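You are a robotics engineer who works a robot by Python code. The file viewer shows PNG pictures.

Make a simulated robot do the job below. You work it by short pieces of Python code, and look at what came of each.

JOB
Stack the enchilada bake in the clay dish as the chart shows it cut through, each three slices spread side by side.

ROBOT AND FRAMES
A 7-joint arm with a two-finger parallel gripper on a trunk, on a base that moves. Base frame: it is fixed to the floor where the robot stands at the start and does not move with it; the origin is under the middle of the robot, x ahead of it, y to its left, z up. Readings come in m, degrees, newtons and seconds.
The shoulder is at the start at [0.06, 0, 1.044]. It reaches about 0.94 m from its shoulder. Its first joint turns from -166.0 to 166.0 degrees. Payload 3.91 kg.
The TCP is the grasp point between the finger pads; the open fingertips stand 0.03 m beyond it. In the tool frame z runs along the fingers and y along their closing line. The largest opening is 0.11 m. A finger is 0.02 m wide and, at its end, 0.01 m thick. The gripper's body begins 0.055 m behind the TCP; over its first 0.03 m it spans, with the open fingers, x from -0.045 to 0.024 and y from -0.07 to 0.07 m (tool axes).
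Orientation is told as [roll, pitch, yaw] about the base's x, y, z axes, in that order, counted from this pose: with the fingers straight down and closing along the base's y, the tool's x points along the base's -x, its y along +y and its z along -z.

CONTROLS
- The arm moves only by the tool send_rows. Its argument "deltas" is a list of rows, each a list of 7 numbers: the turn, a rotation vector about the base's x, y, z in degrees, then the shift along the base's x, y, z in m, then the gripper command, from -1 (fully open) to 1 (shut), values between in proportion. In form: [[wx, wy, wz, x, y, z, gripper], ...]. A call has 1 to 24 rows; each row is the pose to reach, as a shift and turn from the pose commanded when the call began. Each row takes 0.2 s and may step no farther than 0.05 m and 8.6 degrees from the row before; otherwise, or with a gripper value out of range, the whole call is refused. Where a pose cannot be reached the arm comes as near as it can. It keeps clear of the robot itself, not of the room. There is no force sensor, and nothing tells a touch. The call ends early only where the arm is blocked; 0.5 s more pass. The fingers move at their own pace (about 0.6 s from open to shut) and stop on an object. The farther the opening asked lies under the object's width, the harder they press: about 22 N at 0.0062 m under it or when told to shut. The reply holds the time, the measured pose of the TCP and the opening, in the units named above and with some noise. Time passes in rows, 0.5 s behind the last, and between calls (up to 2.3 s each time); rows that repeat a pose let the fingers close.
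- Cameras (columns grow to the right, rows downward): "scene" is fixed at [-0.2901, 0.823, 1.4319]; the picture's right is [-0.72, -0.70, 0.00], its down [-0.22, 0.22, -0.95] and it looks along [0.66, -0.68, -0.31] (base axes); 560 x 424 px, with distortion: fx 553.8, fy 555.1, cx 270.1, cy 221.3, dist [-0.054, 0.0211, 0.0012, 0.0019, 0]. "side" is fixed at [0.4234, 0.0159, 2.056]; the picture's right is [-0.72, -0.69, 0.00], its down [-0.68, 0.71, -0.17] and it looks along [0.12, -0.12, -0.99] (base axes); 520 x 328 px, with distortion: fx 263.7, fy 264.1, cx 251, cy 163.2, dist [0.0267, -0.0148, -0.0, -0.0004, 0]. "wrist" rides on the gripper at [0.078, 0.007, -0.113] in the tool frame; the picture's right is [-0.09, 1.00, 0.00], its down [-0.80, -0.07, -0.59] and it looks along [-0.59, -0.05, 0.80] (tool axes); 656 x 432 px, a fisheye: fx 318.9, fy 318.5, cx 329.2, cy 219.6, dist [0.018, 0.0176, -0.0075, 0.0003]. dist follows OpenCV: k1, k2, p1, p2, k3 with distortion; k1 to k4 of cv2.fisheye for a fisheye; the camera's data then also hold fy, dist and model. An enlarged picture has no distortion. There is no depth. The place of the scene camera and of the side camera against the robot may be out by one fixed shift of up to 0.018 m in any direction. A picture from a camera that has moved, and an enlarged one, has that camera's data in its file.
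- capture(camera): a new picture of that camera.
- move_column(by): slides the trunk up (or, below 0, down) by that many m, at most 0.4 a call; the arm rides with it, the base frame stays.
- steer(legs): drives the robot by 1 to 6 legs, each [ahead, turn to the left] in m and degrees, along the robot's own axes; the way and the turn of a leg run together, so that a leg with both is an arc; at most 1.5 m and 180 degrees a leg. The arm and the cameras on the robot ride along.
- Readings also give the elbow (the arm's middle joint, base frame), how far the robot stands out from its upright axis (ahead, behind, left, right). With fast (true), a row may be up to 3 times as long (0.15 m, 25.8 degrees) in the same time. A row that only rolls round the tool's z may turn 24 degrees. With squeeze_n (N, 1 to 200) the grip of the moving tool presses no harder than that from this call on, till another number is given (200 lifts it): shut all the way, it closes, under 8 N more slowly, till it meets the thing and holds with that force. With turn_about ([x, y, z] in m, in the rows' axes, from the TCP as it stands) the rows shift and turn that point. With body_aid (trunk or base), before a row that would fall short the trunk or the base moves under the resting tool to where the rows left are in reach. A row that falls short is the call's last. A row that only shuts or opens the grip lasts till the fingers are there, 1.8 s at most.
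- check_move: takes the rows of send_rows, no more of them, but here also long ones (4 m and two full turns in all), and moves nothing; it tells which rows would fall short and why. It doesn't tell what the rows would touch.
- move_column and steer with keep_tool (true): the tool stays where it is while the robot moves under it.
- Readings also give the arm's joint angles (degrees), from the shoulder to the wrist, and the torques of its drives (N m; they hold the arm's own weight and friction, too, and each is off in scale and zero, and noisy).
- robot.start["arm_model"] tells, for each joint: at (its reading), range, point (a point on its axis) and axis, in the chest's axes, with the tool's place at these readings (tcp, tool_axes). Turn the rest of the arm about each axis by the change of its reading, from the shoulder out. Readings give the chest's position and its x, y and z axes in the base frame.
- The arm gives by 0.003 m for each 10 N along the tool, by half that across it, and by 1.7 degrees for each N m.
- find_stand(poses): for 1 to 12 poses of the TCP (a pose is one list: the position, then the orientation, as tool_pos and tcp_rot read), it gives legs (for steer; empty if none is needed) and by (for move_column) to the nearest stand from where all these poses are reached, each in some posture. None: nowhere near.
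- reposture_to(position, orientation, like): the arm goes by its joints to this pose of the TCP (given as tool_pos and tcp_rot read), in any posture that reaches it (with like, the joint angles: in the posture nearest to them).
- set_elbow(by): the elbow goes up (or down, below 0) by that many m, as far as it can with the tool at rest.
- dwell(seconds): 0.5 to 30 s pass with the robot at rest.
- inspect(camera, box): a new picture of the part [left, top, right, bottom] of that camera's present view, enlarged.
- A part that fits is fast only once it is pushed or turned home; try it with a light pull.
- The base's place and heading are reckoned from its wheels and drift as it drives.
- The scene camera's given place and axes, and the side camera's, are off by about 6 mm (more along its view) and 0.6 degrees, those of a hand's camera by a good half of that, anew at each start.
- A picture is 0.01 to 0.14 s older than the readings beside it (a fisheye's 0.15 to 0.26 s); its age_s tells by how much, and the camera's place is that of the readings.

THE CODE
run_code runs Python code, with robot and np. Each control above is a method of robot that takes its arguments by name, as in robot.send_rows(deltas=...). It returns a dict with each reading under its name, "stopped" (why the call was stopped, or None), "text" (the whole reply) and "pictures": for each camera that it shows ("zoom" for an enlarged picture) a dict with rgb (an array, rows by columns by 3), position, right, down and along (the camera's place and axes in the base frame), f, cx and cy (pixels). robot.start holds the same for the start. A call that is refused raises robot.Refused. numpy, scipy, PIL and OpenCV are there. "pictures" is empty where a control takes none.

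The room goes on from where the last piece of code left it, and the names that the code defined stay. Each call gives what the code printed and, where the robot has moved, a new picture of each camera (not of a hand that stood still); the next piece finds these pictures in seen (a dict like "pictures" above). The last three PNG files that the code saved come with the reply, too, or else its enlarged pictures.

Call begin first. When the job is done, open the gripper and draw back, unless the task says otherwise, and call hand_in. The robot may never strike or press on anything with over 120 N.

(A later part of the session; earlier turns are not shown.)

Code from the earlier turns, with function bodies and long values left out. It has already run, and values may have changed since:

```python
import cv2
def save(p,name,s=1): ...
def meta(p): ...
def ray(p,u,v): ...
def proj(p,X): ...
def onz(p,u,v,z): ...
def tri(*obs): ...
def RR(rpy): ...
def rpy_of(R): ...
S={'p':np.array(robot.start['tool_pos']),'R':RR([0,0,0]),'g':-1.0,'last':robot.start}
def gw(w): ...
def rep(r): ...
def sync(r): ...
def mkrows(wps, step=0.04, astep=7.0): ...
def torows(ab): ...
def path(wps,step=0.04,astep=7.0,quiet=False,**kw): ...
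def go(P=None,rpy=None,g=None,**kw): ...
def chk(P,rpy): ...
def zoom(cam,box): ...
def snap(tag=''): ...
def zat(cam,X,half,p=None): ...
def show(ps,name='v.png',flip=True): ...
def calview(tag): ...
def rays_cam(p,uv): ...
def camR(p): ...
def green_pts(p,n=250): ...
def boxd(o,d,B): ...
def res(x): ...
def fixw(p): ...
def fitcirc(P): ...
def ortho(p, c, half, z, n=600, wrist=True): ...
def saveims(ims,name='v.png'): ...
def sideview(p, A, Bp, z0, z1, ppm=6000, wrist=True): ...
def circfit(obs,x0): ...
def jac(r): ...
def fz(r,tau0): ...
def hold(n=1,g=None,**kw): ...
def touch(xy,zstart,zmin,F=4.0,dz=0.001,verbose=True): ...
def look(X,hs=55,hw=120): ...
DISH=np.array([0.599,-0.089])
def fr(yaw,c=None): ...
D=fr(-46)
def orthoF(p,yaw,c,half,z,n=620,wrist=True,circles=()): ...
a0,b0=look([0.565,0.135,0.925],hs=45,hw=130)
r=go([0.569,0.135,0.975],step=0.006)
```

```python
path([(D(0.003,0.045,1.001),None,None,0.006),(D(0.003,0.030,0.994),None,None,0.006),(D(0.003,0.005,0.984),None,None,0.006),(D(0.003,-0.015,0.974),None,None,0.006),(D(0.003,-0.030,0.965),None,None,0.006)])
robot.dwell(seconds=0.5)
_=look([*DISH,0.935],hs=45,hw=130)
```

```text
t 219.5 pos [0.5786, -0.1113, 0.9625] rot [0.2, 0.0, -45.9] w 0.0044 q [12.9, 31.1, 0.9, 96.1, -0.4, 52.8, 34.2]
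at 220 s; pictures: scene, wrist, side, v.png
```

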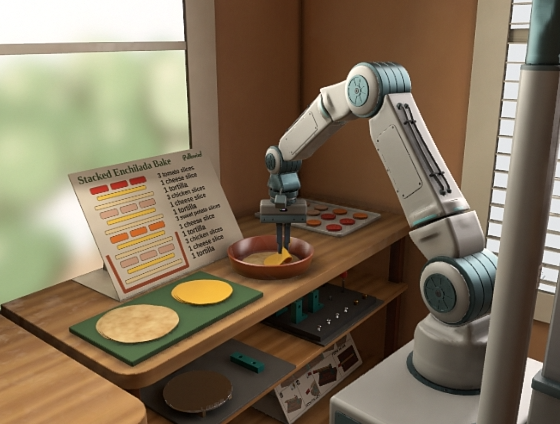

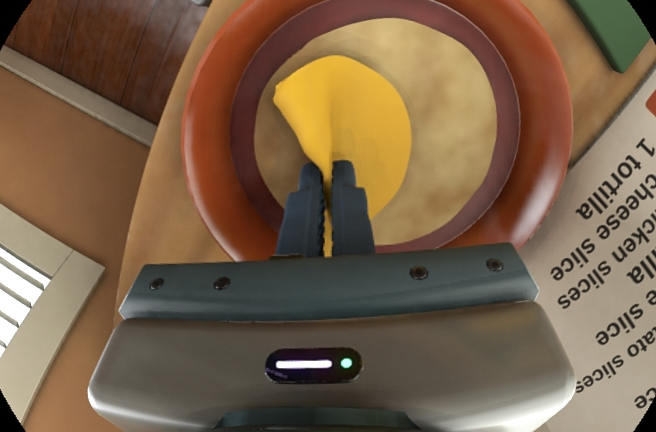

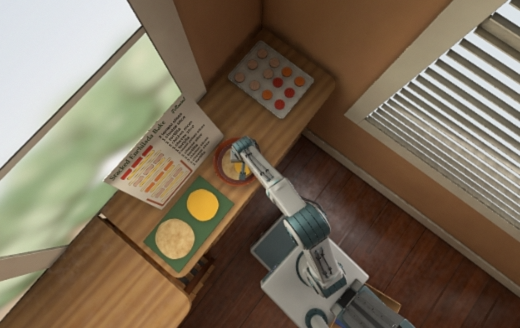

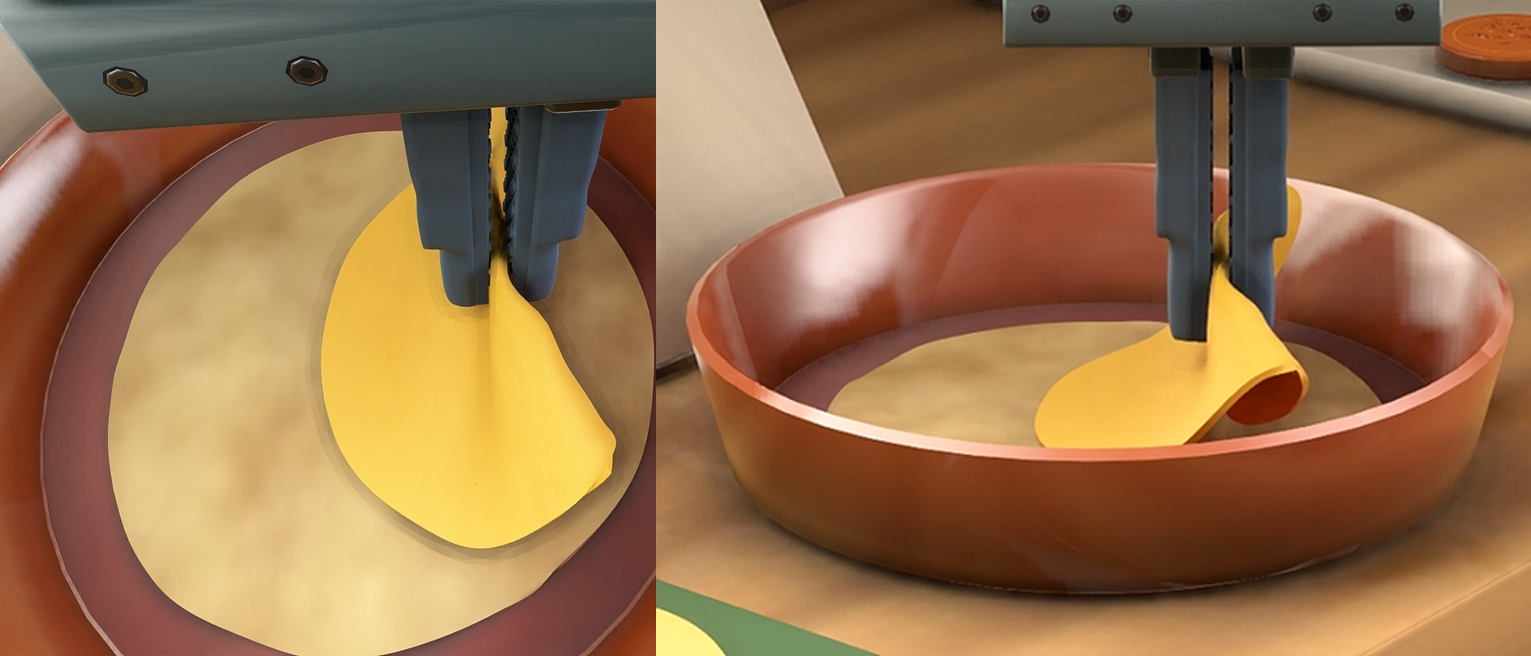

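```python
path([(D(0.003,-0.030,0.961),None,None,0.004),(D(0.003,-0.012,0.956),None,None,0.004),(D(0.003,0.002,0.951),None,None,0.004)])
robot.dwell(seconds=0.5)
_=look([*DISH,0.935],hs=45,hw=130)
```

```text
t 222.4 pos [0.6031, -0.089, 0.9511] rot [0.1, 0.0, -45.9] w 0.0045 q [10.1, 34.6, 1.0, 92.3, -0.6, 53.0, 37.1]
at 223 s; pictures: scene, wrist, side, v.png
```

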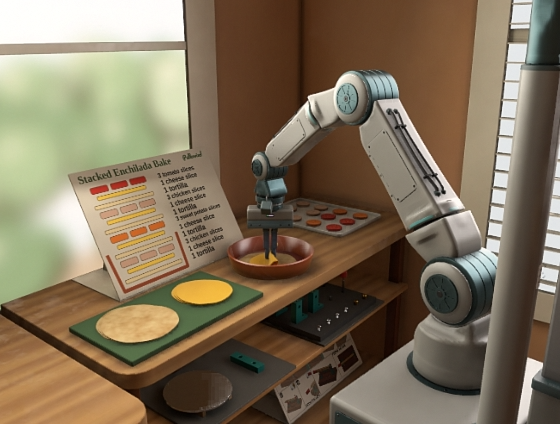

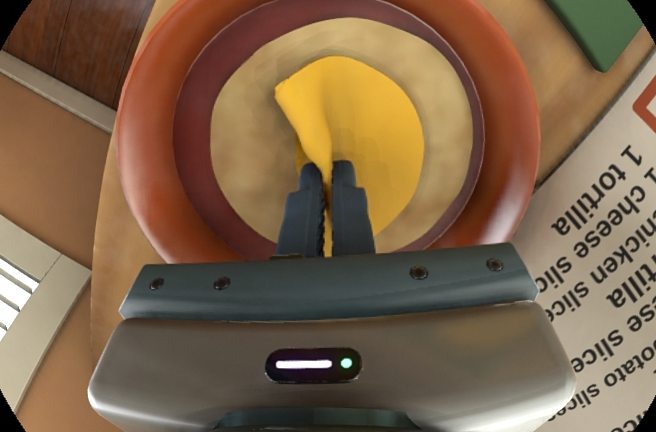

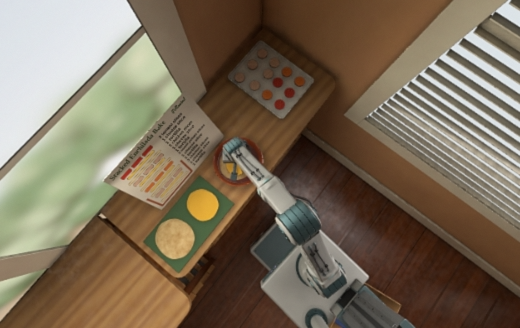

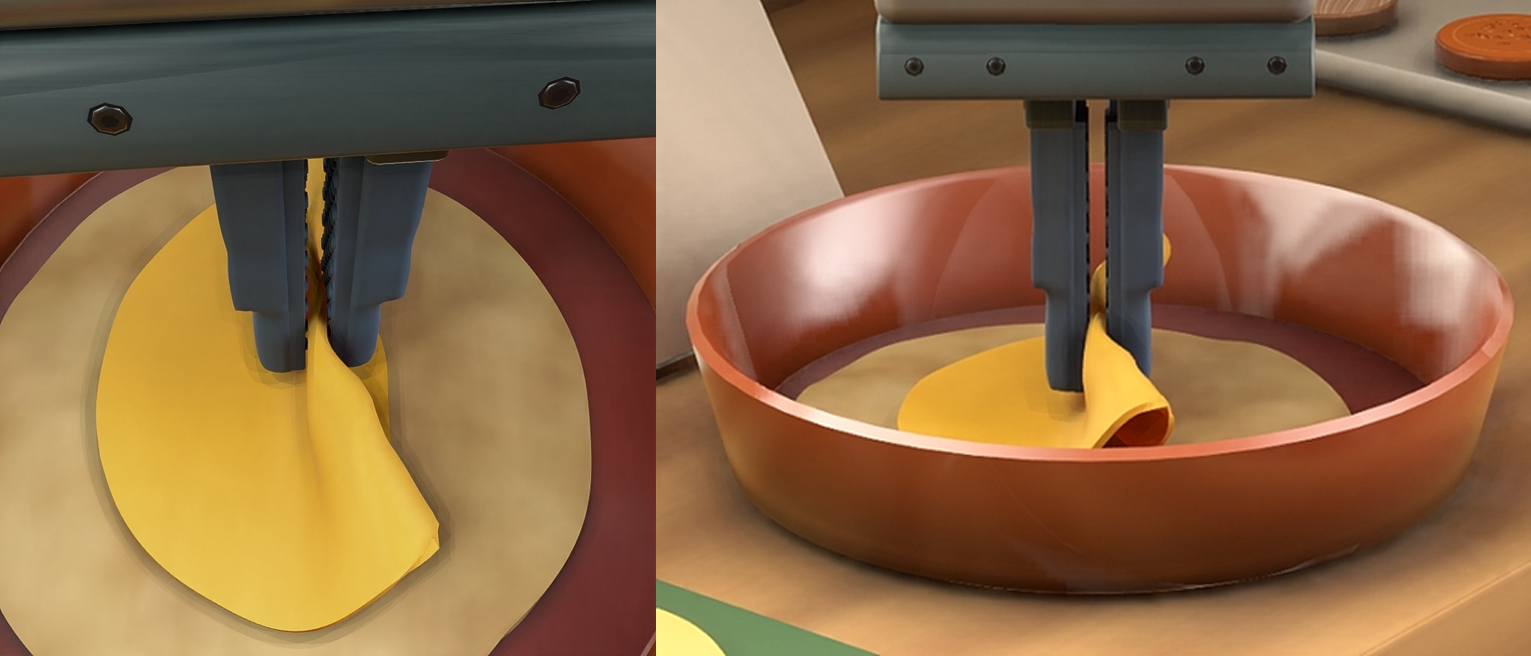

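```python
r,f=touch(D(0.003,0.002,0)[:2],0.947,0.937,F=2.5)
zc=S['p'][2]
r=path([(D(0.003,0.002-0.0028*i,zc),None,gw(0.005+0.0064*i)) for i in range(1,9) for _ in (0,1)],squeeze_n=15); print(fz(r,S['tau0']))
robot.dwell(seconds=0.5)
a=zat('wrist',[*DISH,0.91],150); b=zat('scene',[*DISH,0.93],45)
saveims([orthoF(a,-46,DISH,0.11,0.910,circles=(0.061,0.075,0.091)),b['rgb']])
```

```text
cmd 0.9460 [0.602, -0.0899, 0.9457] f 0.4
cmd 0.9450 [0.6021, -0.0899, 0.9453] f 1.2
cmd 0.9440 [0.6028, -0.0882, 0.9454] f 2.3
cmd 0.9430 [0.6021, -0.0899, 0.9439] f 4.0
t 230.1 pos [0.5842, -0.103, 0.9432] rot [-0.2, 0.0, -46.1] w 0.0569 q [11.6, 33.4, 0.6, 96.1, -0.6, 50.6, 35.3]  
0.1474337361399252
at 231 s; pictures: scene, wrist, side, v.png
```

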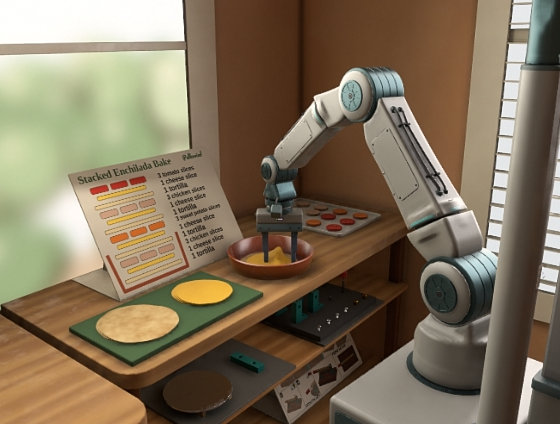

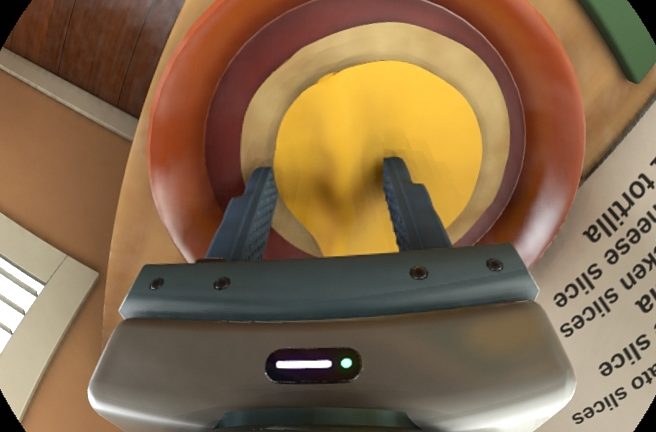

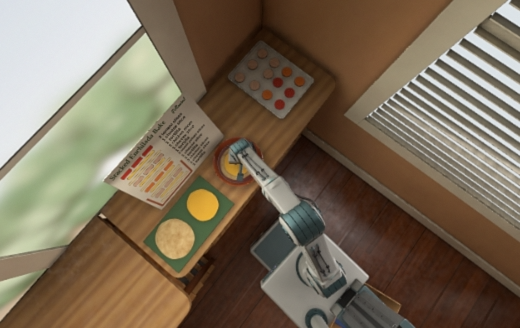

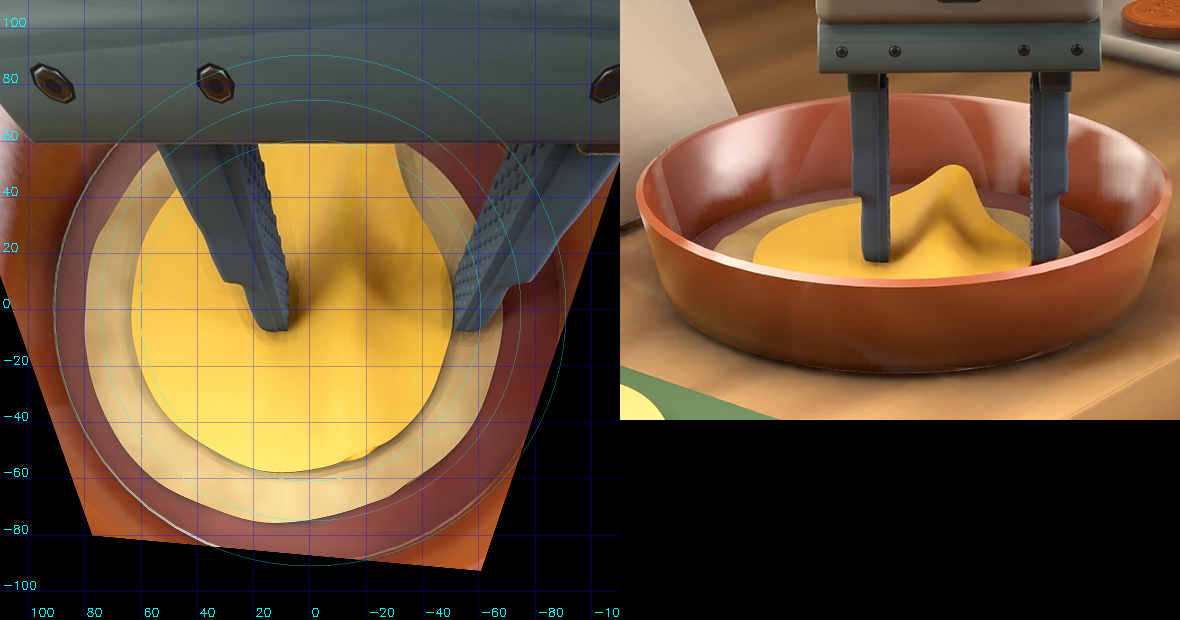

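```python
def pat(xy,ztop,zsurf,press=0.0015,quiet=True):
    # zsurf: TCP height at which the tips rest on the flat surface
    r=path([([*xy,ztop],None,None,0.02),([*xy,zsurf+0.006],None,None,0.006),([*xy,zsurf-press],None,None,0.003)],quiet=True)
    z=r['tool_pos'][2]; f=fz(r,S['tau0'])
    go([*xy,ztop],step=0.012,quiet=True); return round(z,4),round(f,1)
def top(z,circles=(0.061,0.075,0.091),zt=1.02,hs=45):
    go(D(0,0.0,zt),[0,0,-46],g=-1,quiet=True); robot.dwell(seconds=0.5)
    a=zat('wrist',[*DISH,z],130); b=zat('scene',[*DISH,z+0.015],hs)
    saveims([orthoF(a,-46,DISH,0.11,z,circles=circles),cv2.resize(b['rgb'],None,fx=1.47,fy=1.47,interpolation=cv2.INTER_CUBIC)]); return a,b
go(D(0.003,-0.02,0.97),step=0.01,quiet=True)
go(g=gw(0.004),quiet=True); hold(2)
for a_ in (-0.025,0.005,0.035):
    print(pat(D(a_,-0.015,0)[:2],0.968,0.941))
_=top(0.911)
```

```text
(0.9409, 5.7)
(0.9423, 2.6)
(0.9407, 2.3)
at 244 s; pictures: scene, wrist, side, v.png
```

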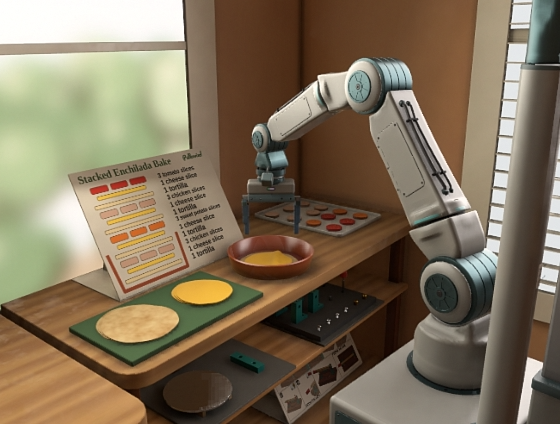

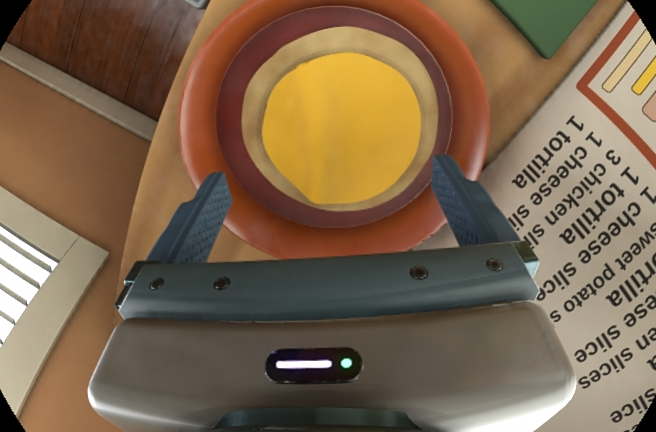

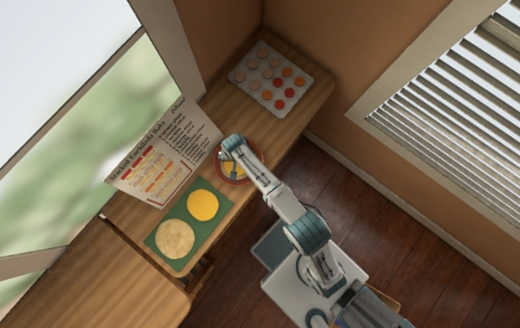

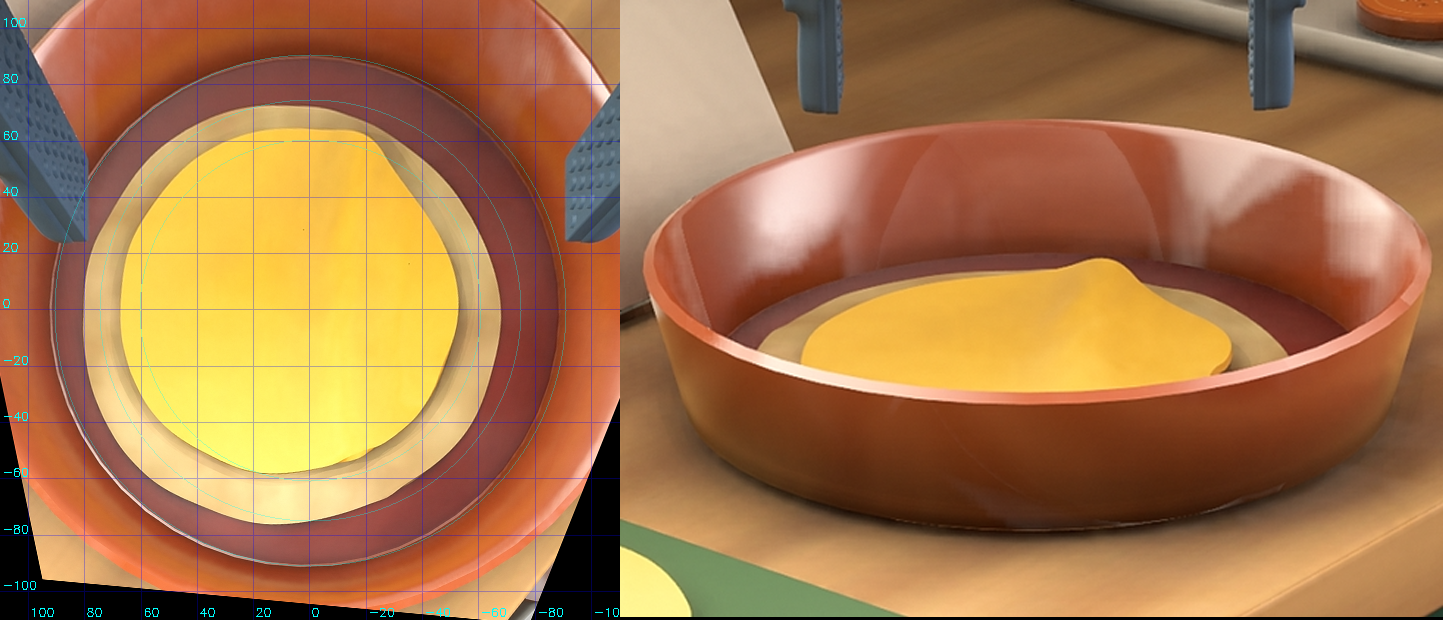

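```python
go(D(0.05,-0.017,0.97),g=gw(0.004),quiet=True)
for a_,b_ in ((0.052,-0.016),(0.005,-0.04),(-0.042,-0.014)):
    print(pat(D(a_,b_,0)[:2],0.96,0.941,press=0.002))
go(D(0,0.007,0.96),g=gw(0.05),quiet=True)
r,f=touch(D(0,0.007,0)[:2],0.945,0.937,F=2.5,verbose=False); print(r['tool_pos'],f)
go(D(0,0.0015,S['p'][2]),step=0.002)
go(D(0,0.0015,0.96),step=0.008,quiet=True)
_=top(0.911)
print(robot.find_stand(poses=[[0.892,-0.546,0.935,0,0,0],[0.885,-0.39,0.935,0,0,0],[0.668,-0.562,0.935,0,0,0],[0.6,-0.09,0.95,0,0,-46]])['text'])
for P in ([0.80,-0.40,0.94],[0.88,-0.385,0.94],[0.73,-0.41,0.94],[0.668,-0.56,0.94]): print(P); chk(P,[0,0,-30])
```

```text
(0.9406, 5.1)
(0.9398, 6.8)
(0.9414, 7.4)
[0.6036, -0.0843, 0.9419] 3.2624773004409753
t 260.3 pos [0.5993, -0.0881, 0.9404] rot [0.1, 0.1, -45.9] w 0.0502 q [9.7, 35.0, 0.5, 93.4, -0.2, 51.4, 36.9]  
legs: [[0.0, -63.4], [0.5031, 0.0], [0.0, 63.4]]
by: 0.1
[0.8, -0.4, 0.94]
would fall short: row 1 (row 1: the arm is stretched; short by 0.143 m and 6.0 degrees; no clear posture reaches the last pose from here; it does with the base 0.2 m ahead and 0.0 to the left; with body_aid the robot looks for a place from which the rows are in reach)
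[0.88, -0.385, 0.94]
would fall short: row 1 (row 1: the arm is stretched; short by 0.208 m and 8.0 degrees; no clear posture reaches the last pose from here; it does with the base 0.3 m ahead and 0.0 to the left; with body_aid the robot looks for a place from which the rows are in reach)
[0.73, -0.41, 0.94]
would fall short: row 1 (row 1: the arm is stretched; short by 0.08 m and 4.0 degrees; no clear posture reaches the last pose from here; it does with the base 0.2 m ahead and 0.0 to the left; with body_aid the robot looks for a place from which the rows are in reach)
[0.668, -0.56, 0.94]
would fall short: row 1 (row 1: the arm is stretched; short by 0.139 m and 4.0 degrees; no clear posture reaches the last pose from here; it does with the base 0.3 m ahead and 0.0 to the left; with body_aid the robot looks for a place from which the rows are in reach)
at 263 s; pictures: scene, wrist, side, v.png
```

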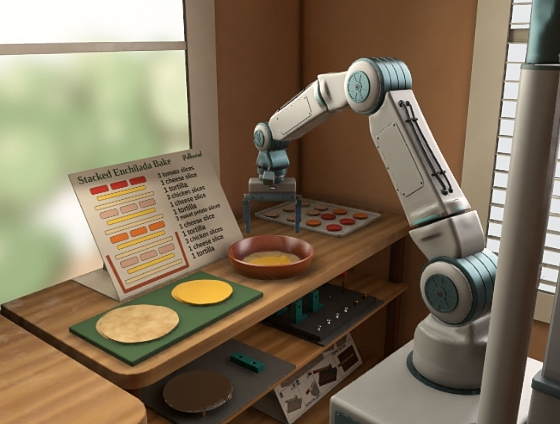

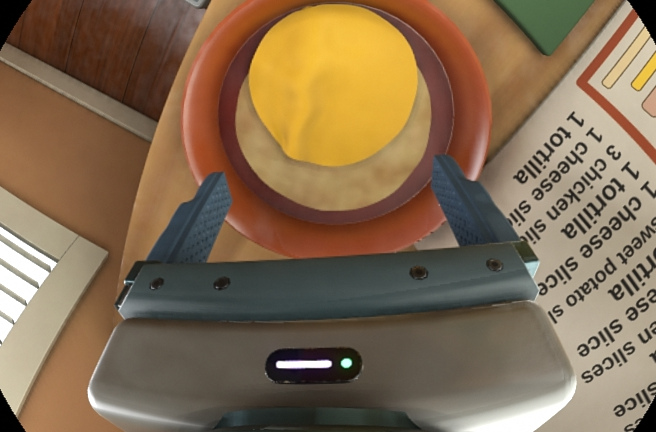

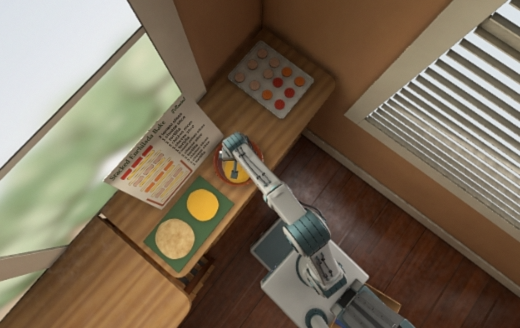

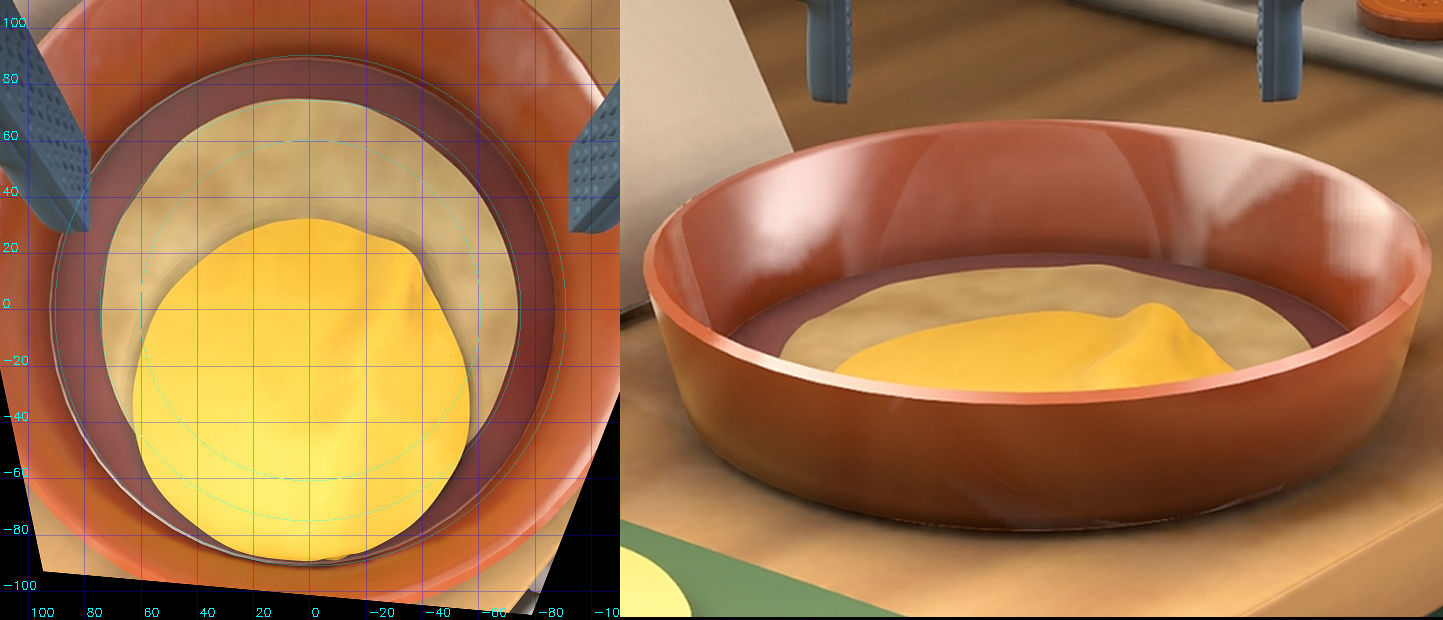

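```python
def settle(P,tol=0.0006,n=5):
    # repeat small corrections till the measured place is within tol
    P=np.array(P,float); r=S['last']
    for i in range(n):
        e=P-np.array(r['tool_pos'])
        if np.abs(e).max()<tol: break
        r=go(P+np.random.uniform(-1,1,3)*0.0002,quiet=True)
    return r
go(D(0.006,-0.028,0.965),g=1,quiet=True,squeeze_n=5); hold(3)
r=robot.dwell(seconds=0.5); S['tau0']=np.array(r['joint torques'])
r=go(D(0.006,-0.028,0.9435),step=0.004); print(fz(r,S['tau0']))
r=go(D(0.024,-0.024,0.9435),step=0.004); print(fz(r,S['tau0']))
robot.dwell(seconds=0.5)
a=zat('wrist',[*DISH,0.91],150); b=zat('scene',[*DISH,0.93],45)
saveims([orthoF(a,-46,DISH,0.11,0.910,circles=(0.061,0.075,0.091)),b['rgb']])
```

```text
t 267.3 pos [0.5817, -0.1124, 0.9435] rot [0.1, 0.0, -46.0] w 0.0393 q [13.3, 33.2, 1.4, 96.3, -0.8, 50.5, 34.4]  
-0.29999122903675685
t 269.0 pos [0.5989, -0.1234, 0.9421] rot [-0.1, 0.1, -46.0] w 0.0142 q [13.8, 35.7, 1.3, 91.9, -0.7, 52.6, 33.6]  
-0.06278711001050544
at 270 s; pictures: scene, wrist, side, v.png
```

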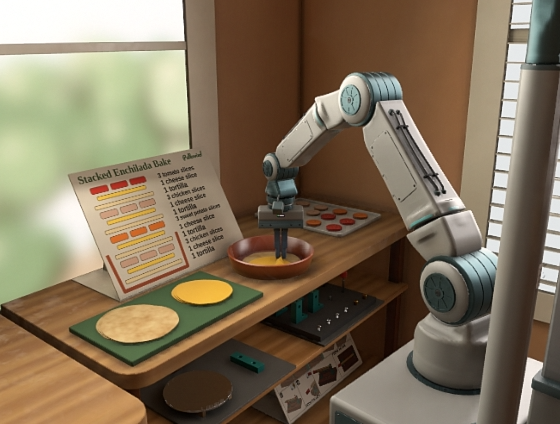

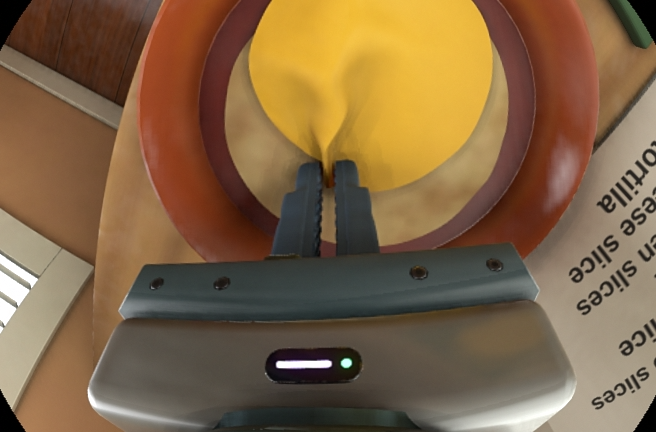

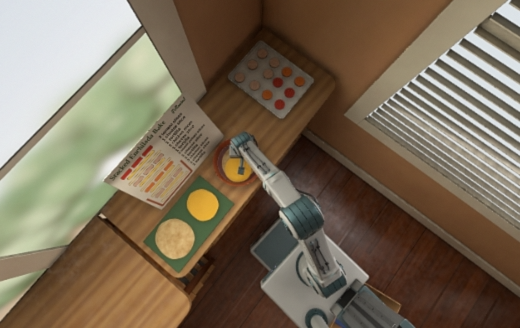

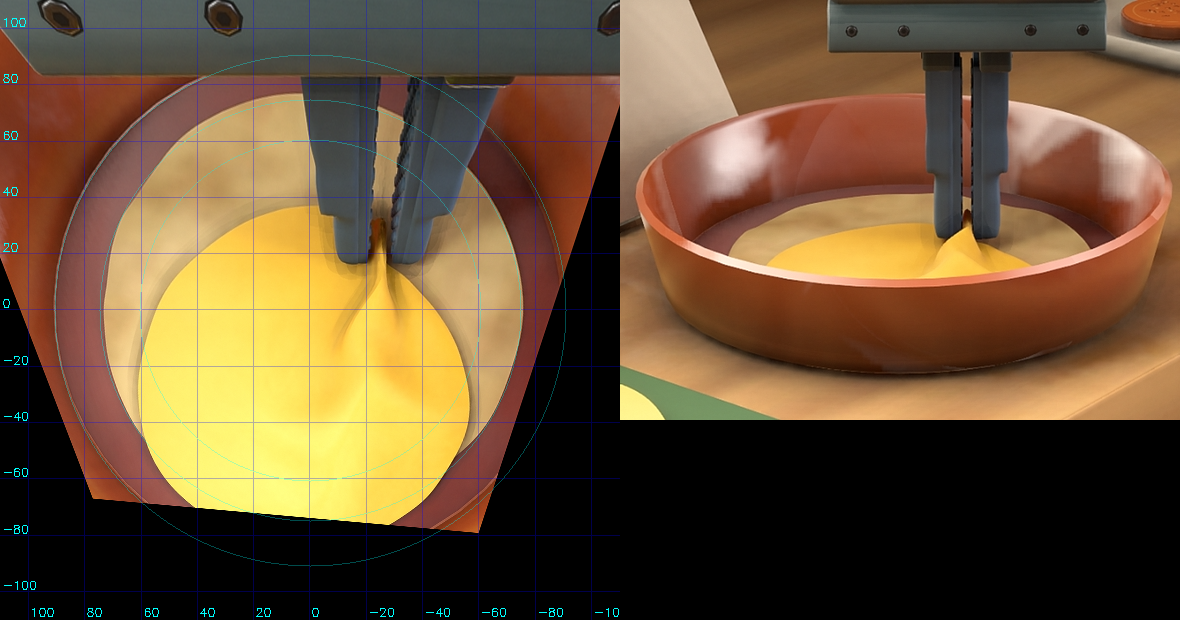

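```python
r=hold(3); rep(r)
r=path([(D(0.024,-0.024,0.949),None,None,0.003),(D(0.05,-0.025,0.949),None,None,0.004)])
robot.dwell(seconds=0.5)
a=zat('wrist',[*DISH,0.91],150); b=zat('scene',[*DISH,0.93],45)
saveims([orthoF(a,-46,DISH,0.11,0.910,circles=(0.061,0.075,0.091)),b['rgb']])
```

```text
t 270.3 pos [0.599, -0.1233, 0.9422] rot [-0.1, 0.2, -46.0] w 0.0039 q [13.8, 35.7, 1.3, 91.9, -0.7, 52.6, 33.6]  
t 272.4 pos [0.6149, -0.1423, 0.9477] rot [-0.1, 0.2, -46.0] w 0.0039 q [15.2, 38.0, 1.1, 86.5, -0.6, 55.7, 31.8]
at 273 s; pictures: scene, wrist, side, v.png
```

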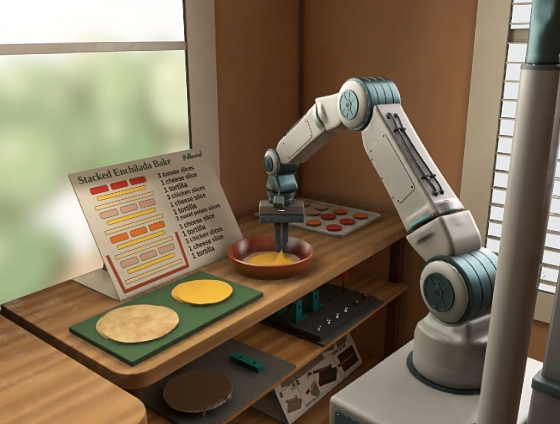

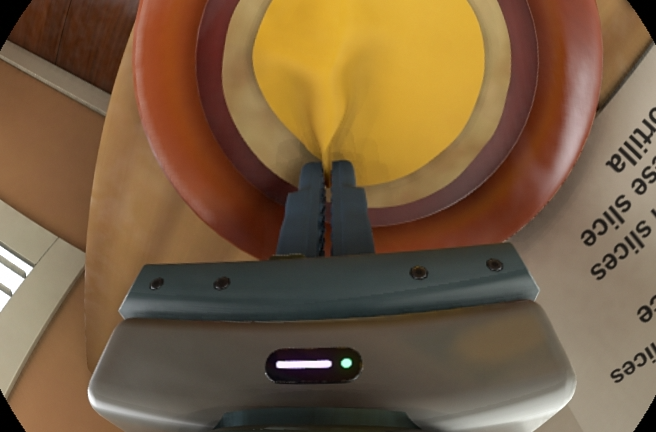

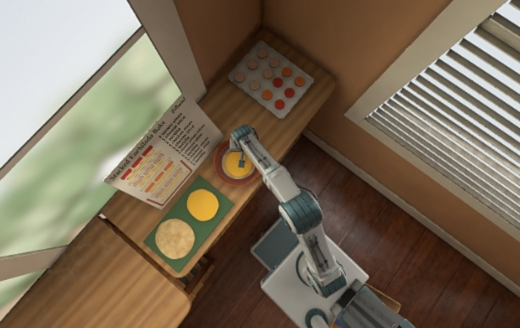

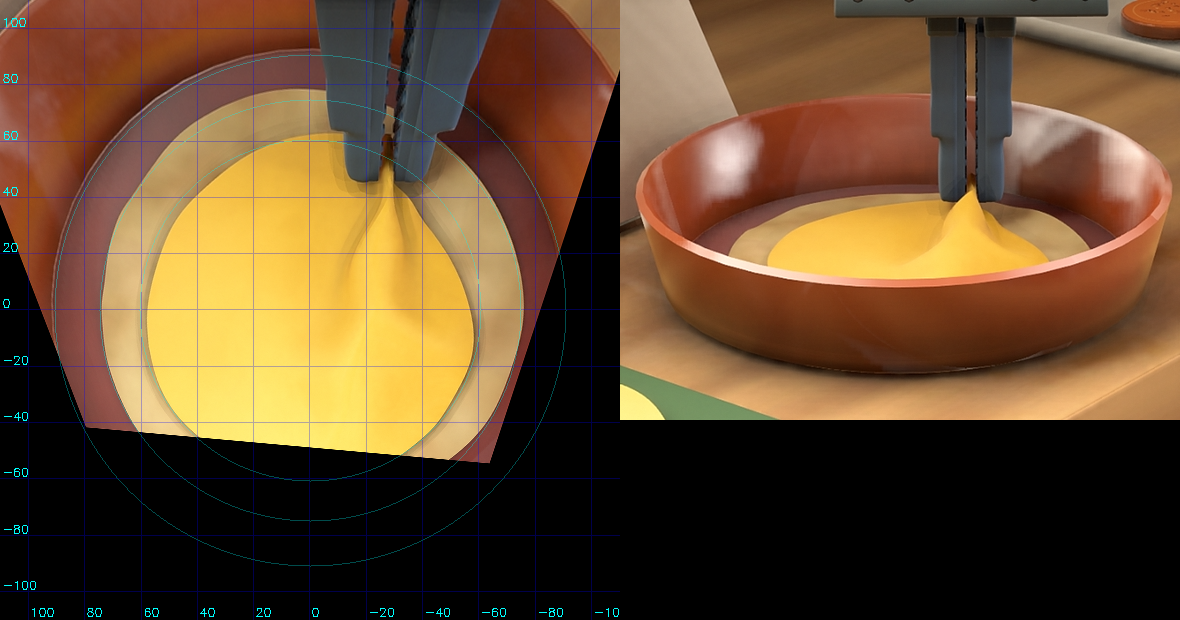

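```python
go(D(0.05,-0.023,0.941),step=0.003)
path([(None,None,gw(w)) for w in (0.008,0.008,0.014,0.014,0.02,0.02,0.026,0.026)],squeeze_n=15)
go(D(0.05,-0.023,0.975),step=0.008,quiet=True)
_=top(0.911)
```

```text
t 273.8 pos [0.6173, -0.1413, 0.9417] rot [-0.1, 0.1, -46.0] w 0.0039 q [15.0, 38.7, 1.0, 86.5, -0.6, 55.0, 32.1]  
t 276.6 pos [0.6178, -0.1408, 0.9413] rot [0.1, 0.0, -46.0] w 0.026 q [14.9, 38.7, 1.0, 86.7, -0.7, 54.6, 32.2]
at 280 s; pictures: scene, wrist, side, v.png
```

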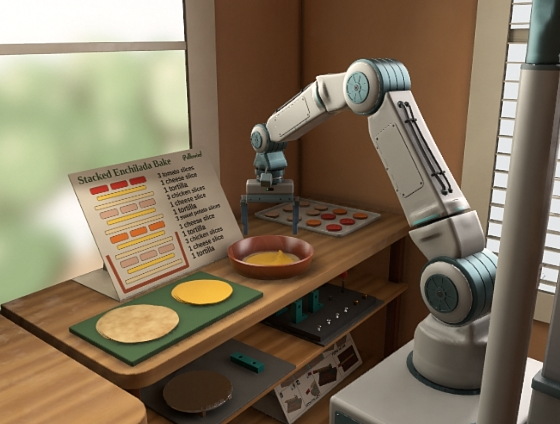

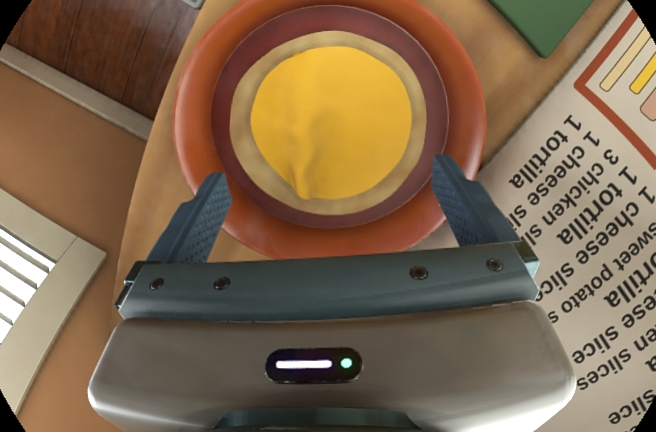

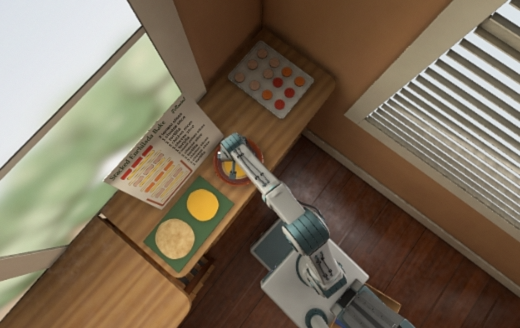

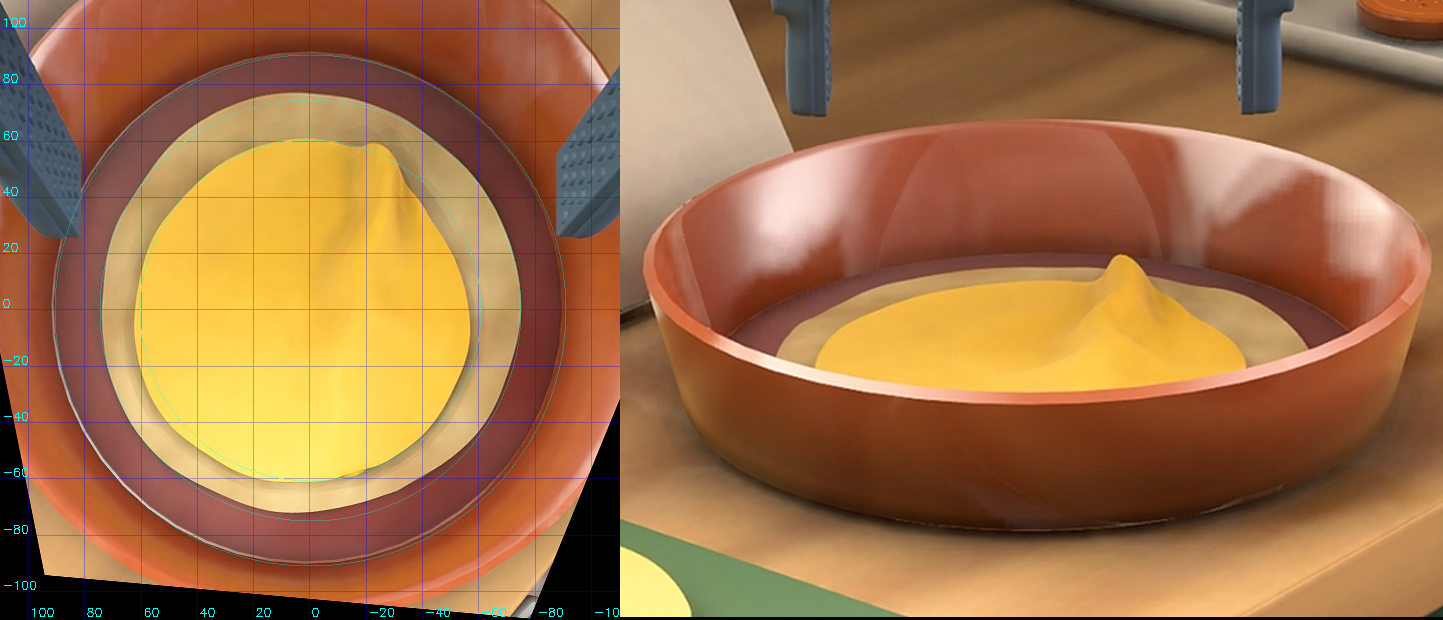

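```python
go(D(0.036,-0.024,0.99),[0,0,44],g=gw(0.016),quiet=True,squeeze_n=15)
go(D(0.036,-0.024,0.965),quiet=True); r=robot.dwell(seconds=0.5); S['tau0']=np.array(r['joint torques'])
print(pat(D(0.036,-0.024,0)[:2],0.965,0.941,press=0.001))
b1=zat('scene',[*DISH,0.925],45)
go(D(0.036,-0.024,1.0),quiet=True)
a,b=top(0.911)
saveims([b1['rgb'],orthoF(a,-46,DISH,0.11,0.911,circles=(0.061,0.075,0.091)),b['rgb']])
```

```text
(0.9414, 2.2)
at 290 s; pictures: scene, wrist, side, v.png
```

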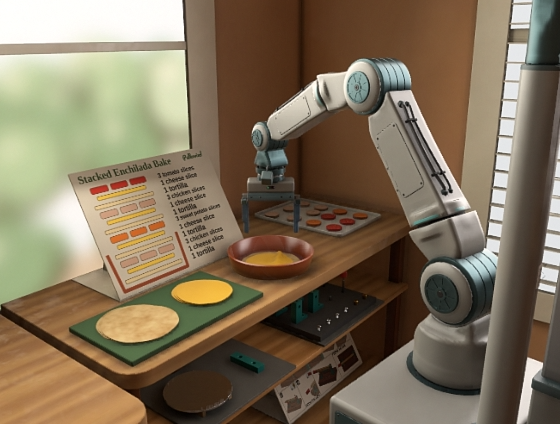

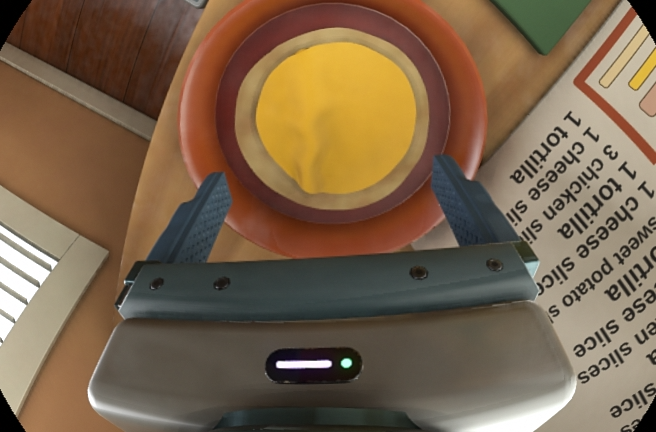

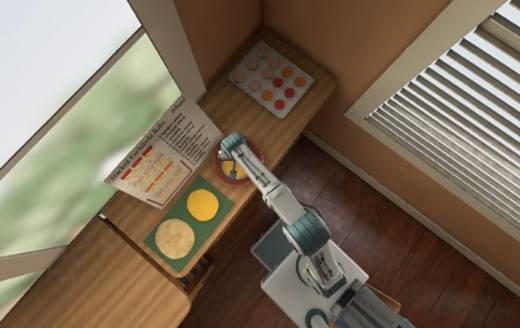

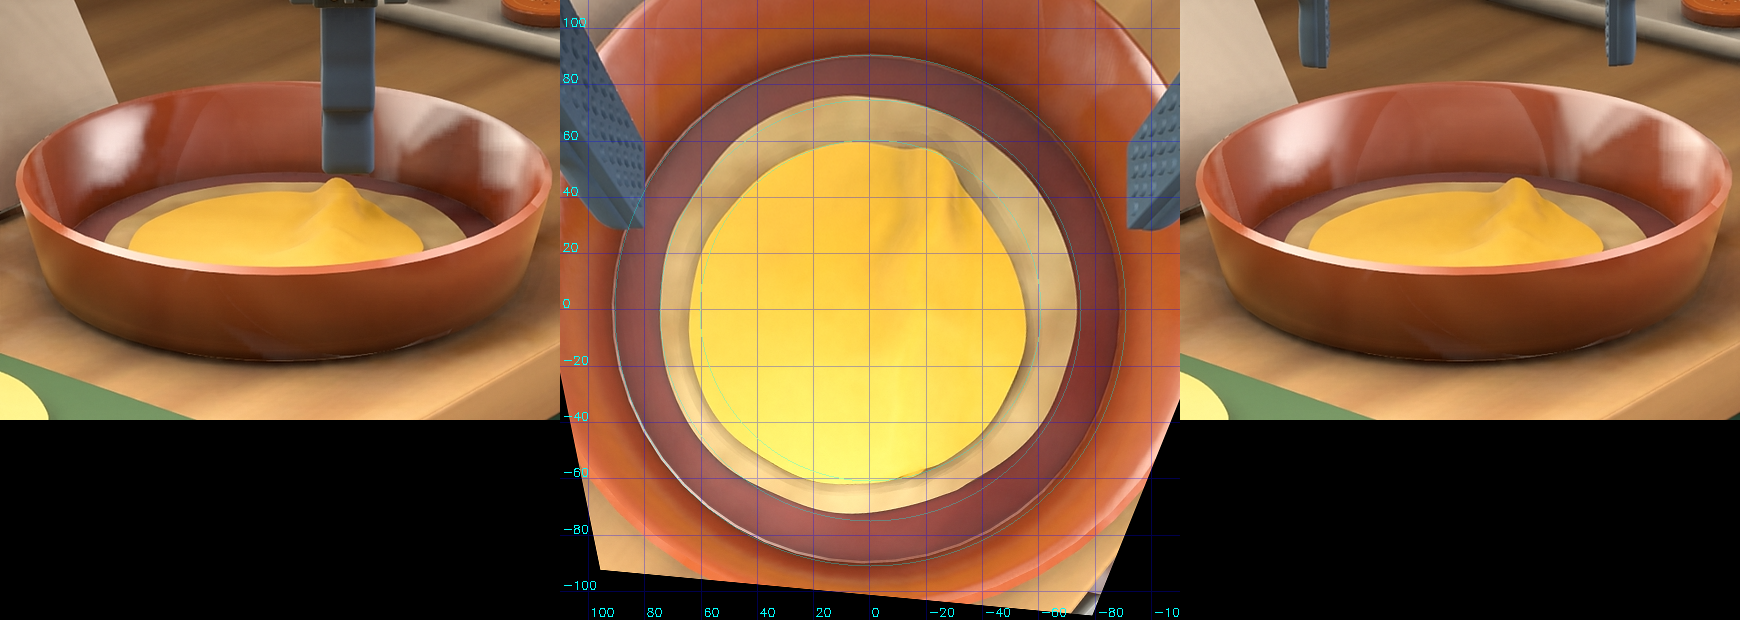

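```python
go([0.45,-0.1,1.15],[0,0,0],quiet=True)
go([0.36,-0.3,1.2],[0,10,-40],quiet=True)
pw=snap('floor')
s1=zoom('side',[220,100,520,328]); sd=robot.capture(camera='side')['pictures']['side']
def orthoG(p,c,half,z,n=760,wrist=False,gs=0.1):
    if wrist: p=fixw(p)
    t=np.linspace(half,-half,n); X,Y=np.meshgrid(c[0]+t,c[1]+t,indexing='ij')
    uv=proj(p,np.stack([X.ravel(),Y.ravel(),np.full(n*n,z)],1)).reshape(n,n,2).astype(np.float32)
    im=np.ascontiguousarray(cv2.remap(p['rgb'],uv[...,0],uv[...,1],cv2.INTER_CUBIC)); ov=im.copy()
    xs=np.arange(np.ceil((c[0]-half)/gs)*gs,c[0]+half,gs); ys=np.arange(np.ceil((c[1]-half)/gs)*gs,c[1]+half,gs)
    fx=lambda v:int(round((c[0]+half-v)/(2*half)*(n-1))); fy=lambda v:int(round((c[1]+half-v)/(2*half)*(n-1)))
    for v in xs: cv2.line(ov,(0,fx(v)),(n,fx(v)),(0,255,255),1)
    for v in ys: cv2.line(ov,(fy(v),0),(fy(v),n),(0,255,255),1)
    im=cv2.addWeighted(ov,0.3,im,0.7,0)
    for v in xs: cv2.putText(im,'%.2f'%v,(2,fx(v)-2),0,0.4,(0,255,255),1)
    for v in ys: cv2.putText(im,'%.2f'%v,(fy(v)+2,n-4),0,0.4,(0,255,255),1)
    return im
saveims([orthoG(sd,[0.1,-0.2],0.85,0.0),orthoG(pw,[0.1,-0.2],0.85,0.0,wrist=True)])
print(S['last']['text'])
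```

```text
time_s: 294.4
tool_pos: [0.3576, -0.3026, 1.1989]
tcp_rot: [0.0, 10.1, -39.8]
grip_width: 0.1098
joint angles: [35.7, 11.0, -11.2, 86.9, 0.9, 92.4, -7.0]
joint torques: [0.51, -13.0, -0.02, -7.93, -0.25, 0.16, 0.12]
elbow: [0.1436, -0.0709, 1.4117]
trunk travel left (down, up): [-0.489, 0.121]
robot x, y, heading: [-0.0012, -0.0021, -0.1]
stands out: [0.445, 0.25, 0.258, 0.385]
chest position: [0.0009, -0.0011, 1.0448]
chest axes: [[1.0, 0.0, 0.0], [0.0, 1.0, 0.0001], [0.0, -0.0001, 1.0]]
at 294 s; pictures: scene, wrist, side, v.png
```

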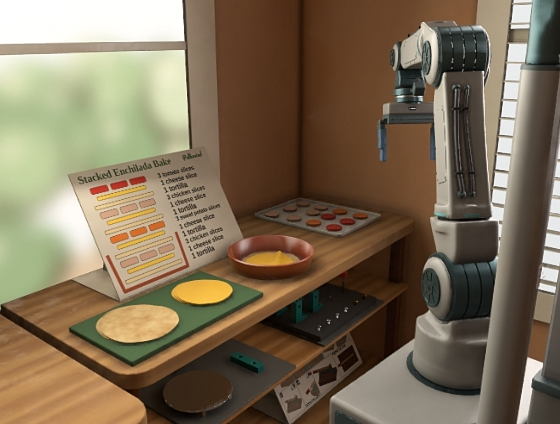

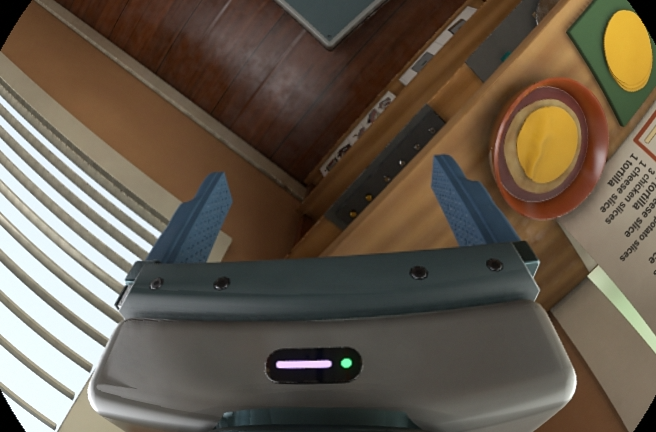

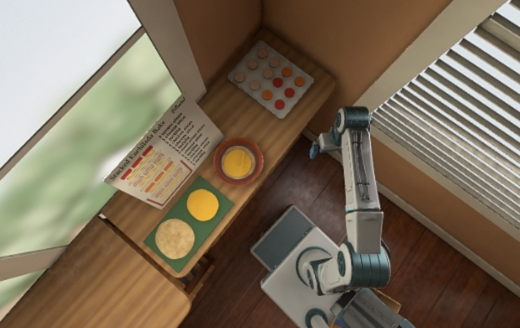

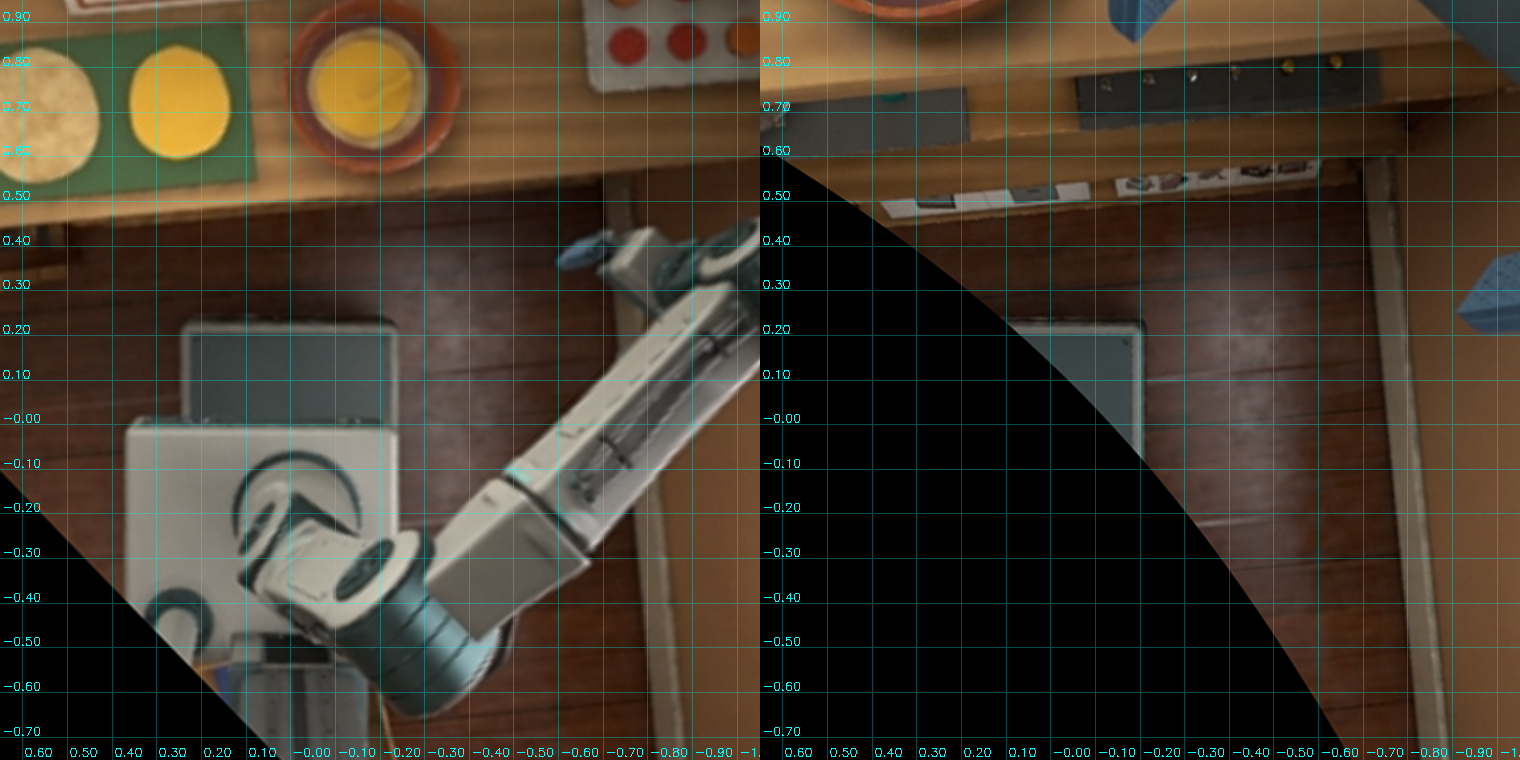

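```python
go([0.36,0.0,1.17],[0,0,0],quiet=True)
r=robot.steer(legs=[[0.06,0],[0,-80],[0.225,0]]); print(r['text']); sync(r)
```

```text
time_s: 302.3
tool_pos: [0.1767, -0.5801, 1.17]
tcp_rot: [0.0, 0.0, -78.9]
grip_width: 0.1098
joint angles: [16.7, -13.1, 13.8, 116.8, 3.2, 76.0, -3.9]
joint torques: [0.69, -4.64, -0.14, -8.18, -0.21, 0.02, 0.17]
elbow: [0.1301, -0.2358, 1.4222]
trunk travel left (down, up): [-0.49, 0.12]
robot x, y, heading: [0.104, -0.2233, -79.0]
stands out: [0.408, 0.25, 0.258, 0.258]
chest position: [0.1066, -0.2243, 1.0442]
chest axes: [[0.1943, -0.9809, -0.0002], [0.9809, 0.1943, -0.0001], [0.0001, -0.0002, 1.0]]
at 302 s; pictures: scene, wrist, side
```

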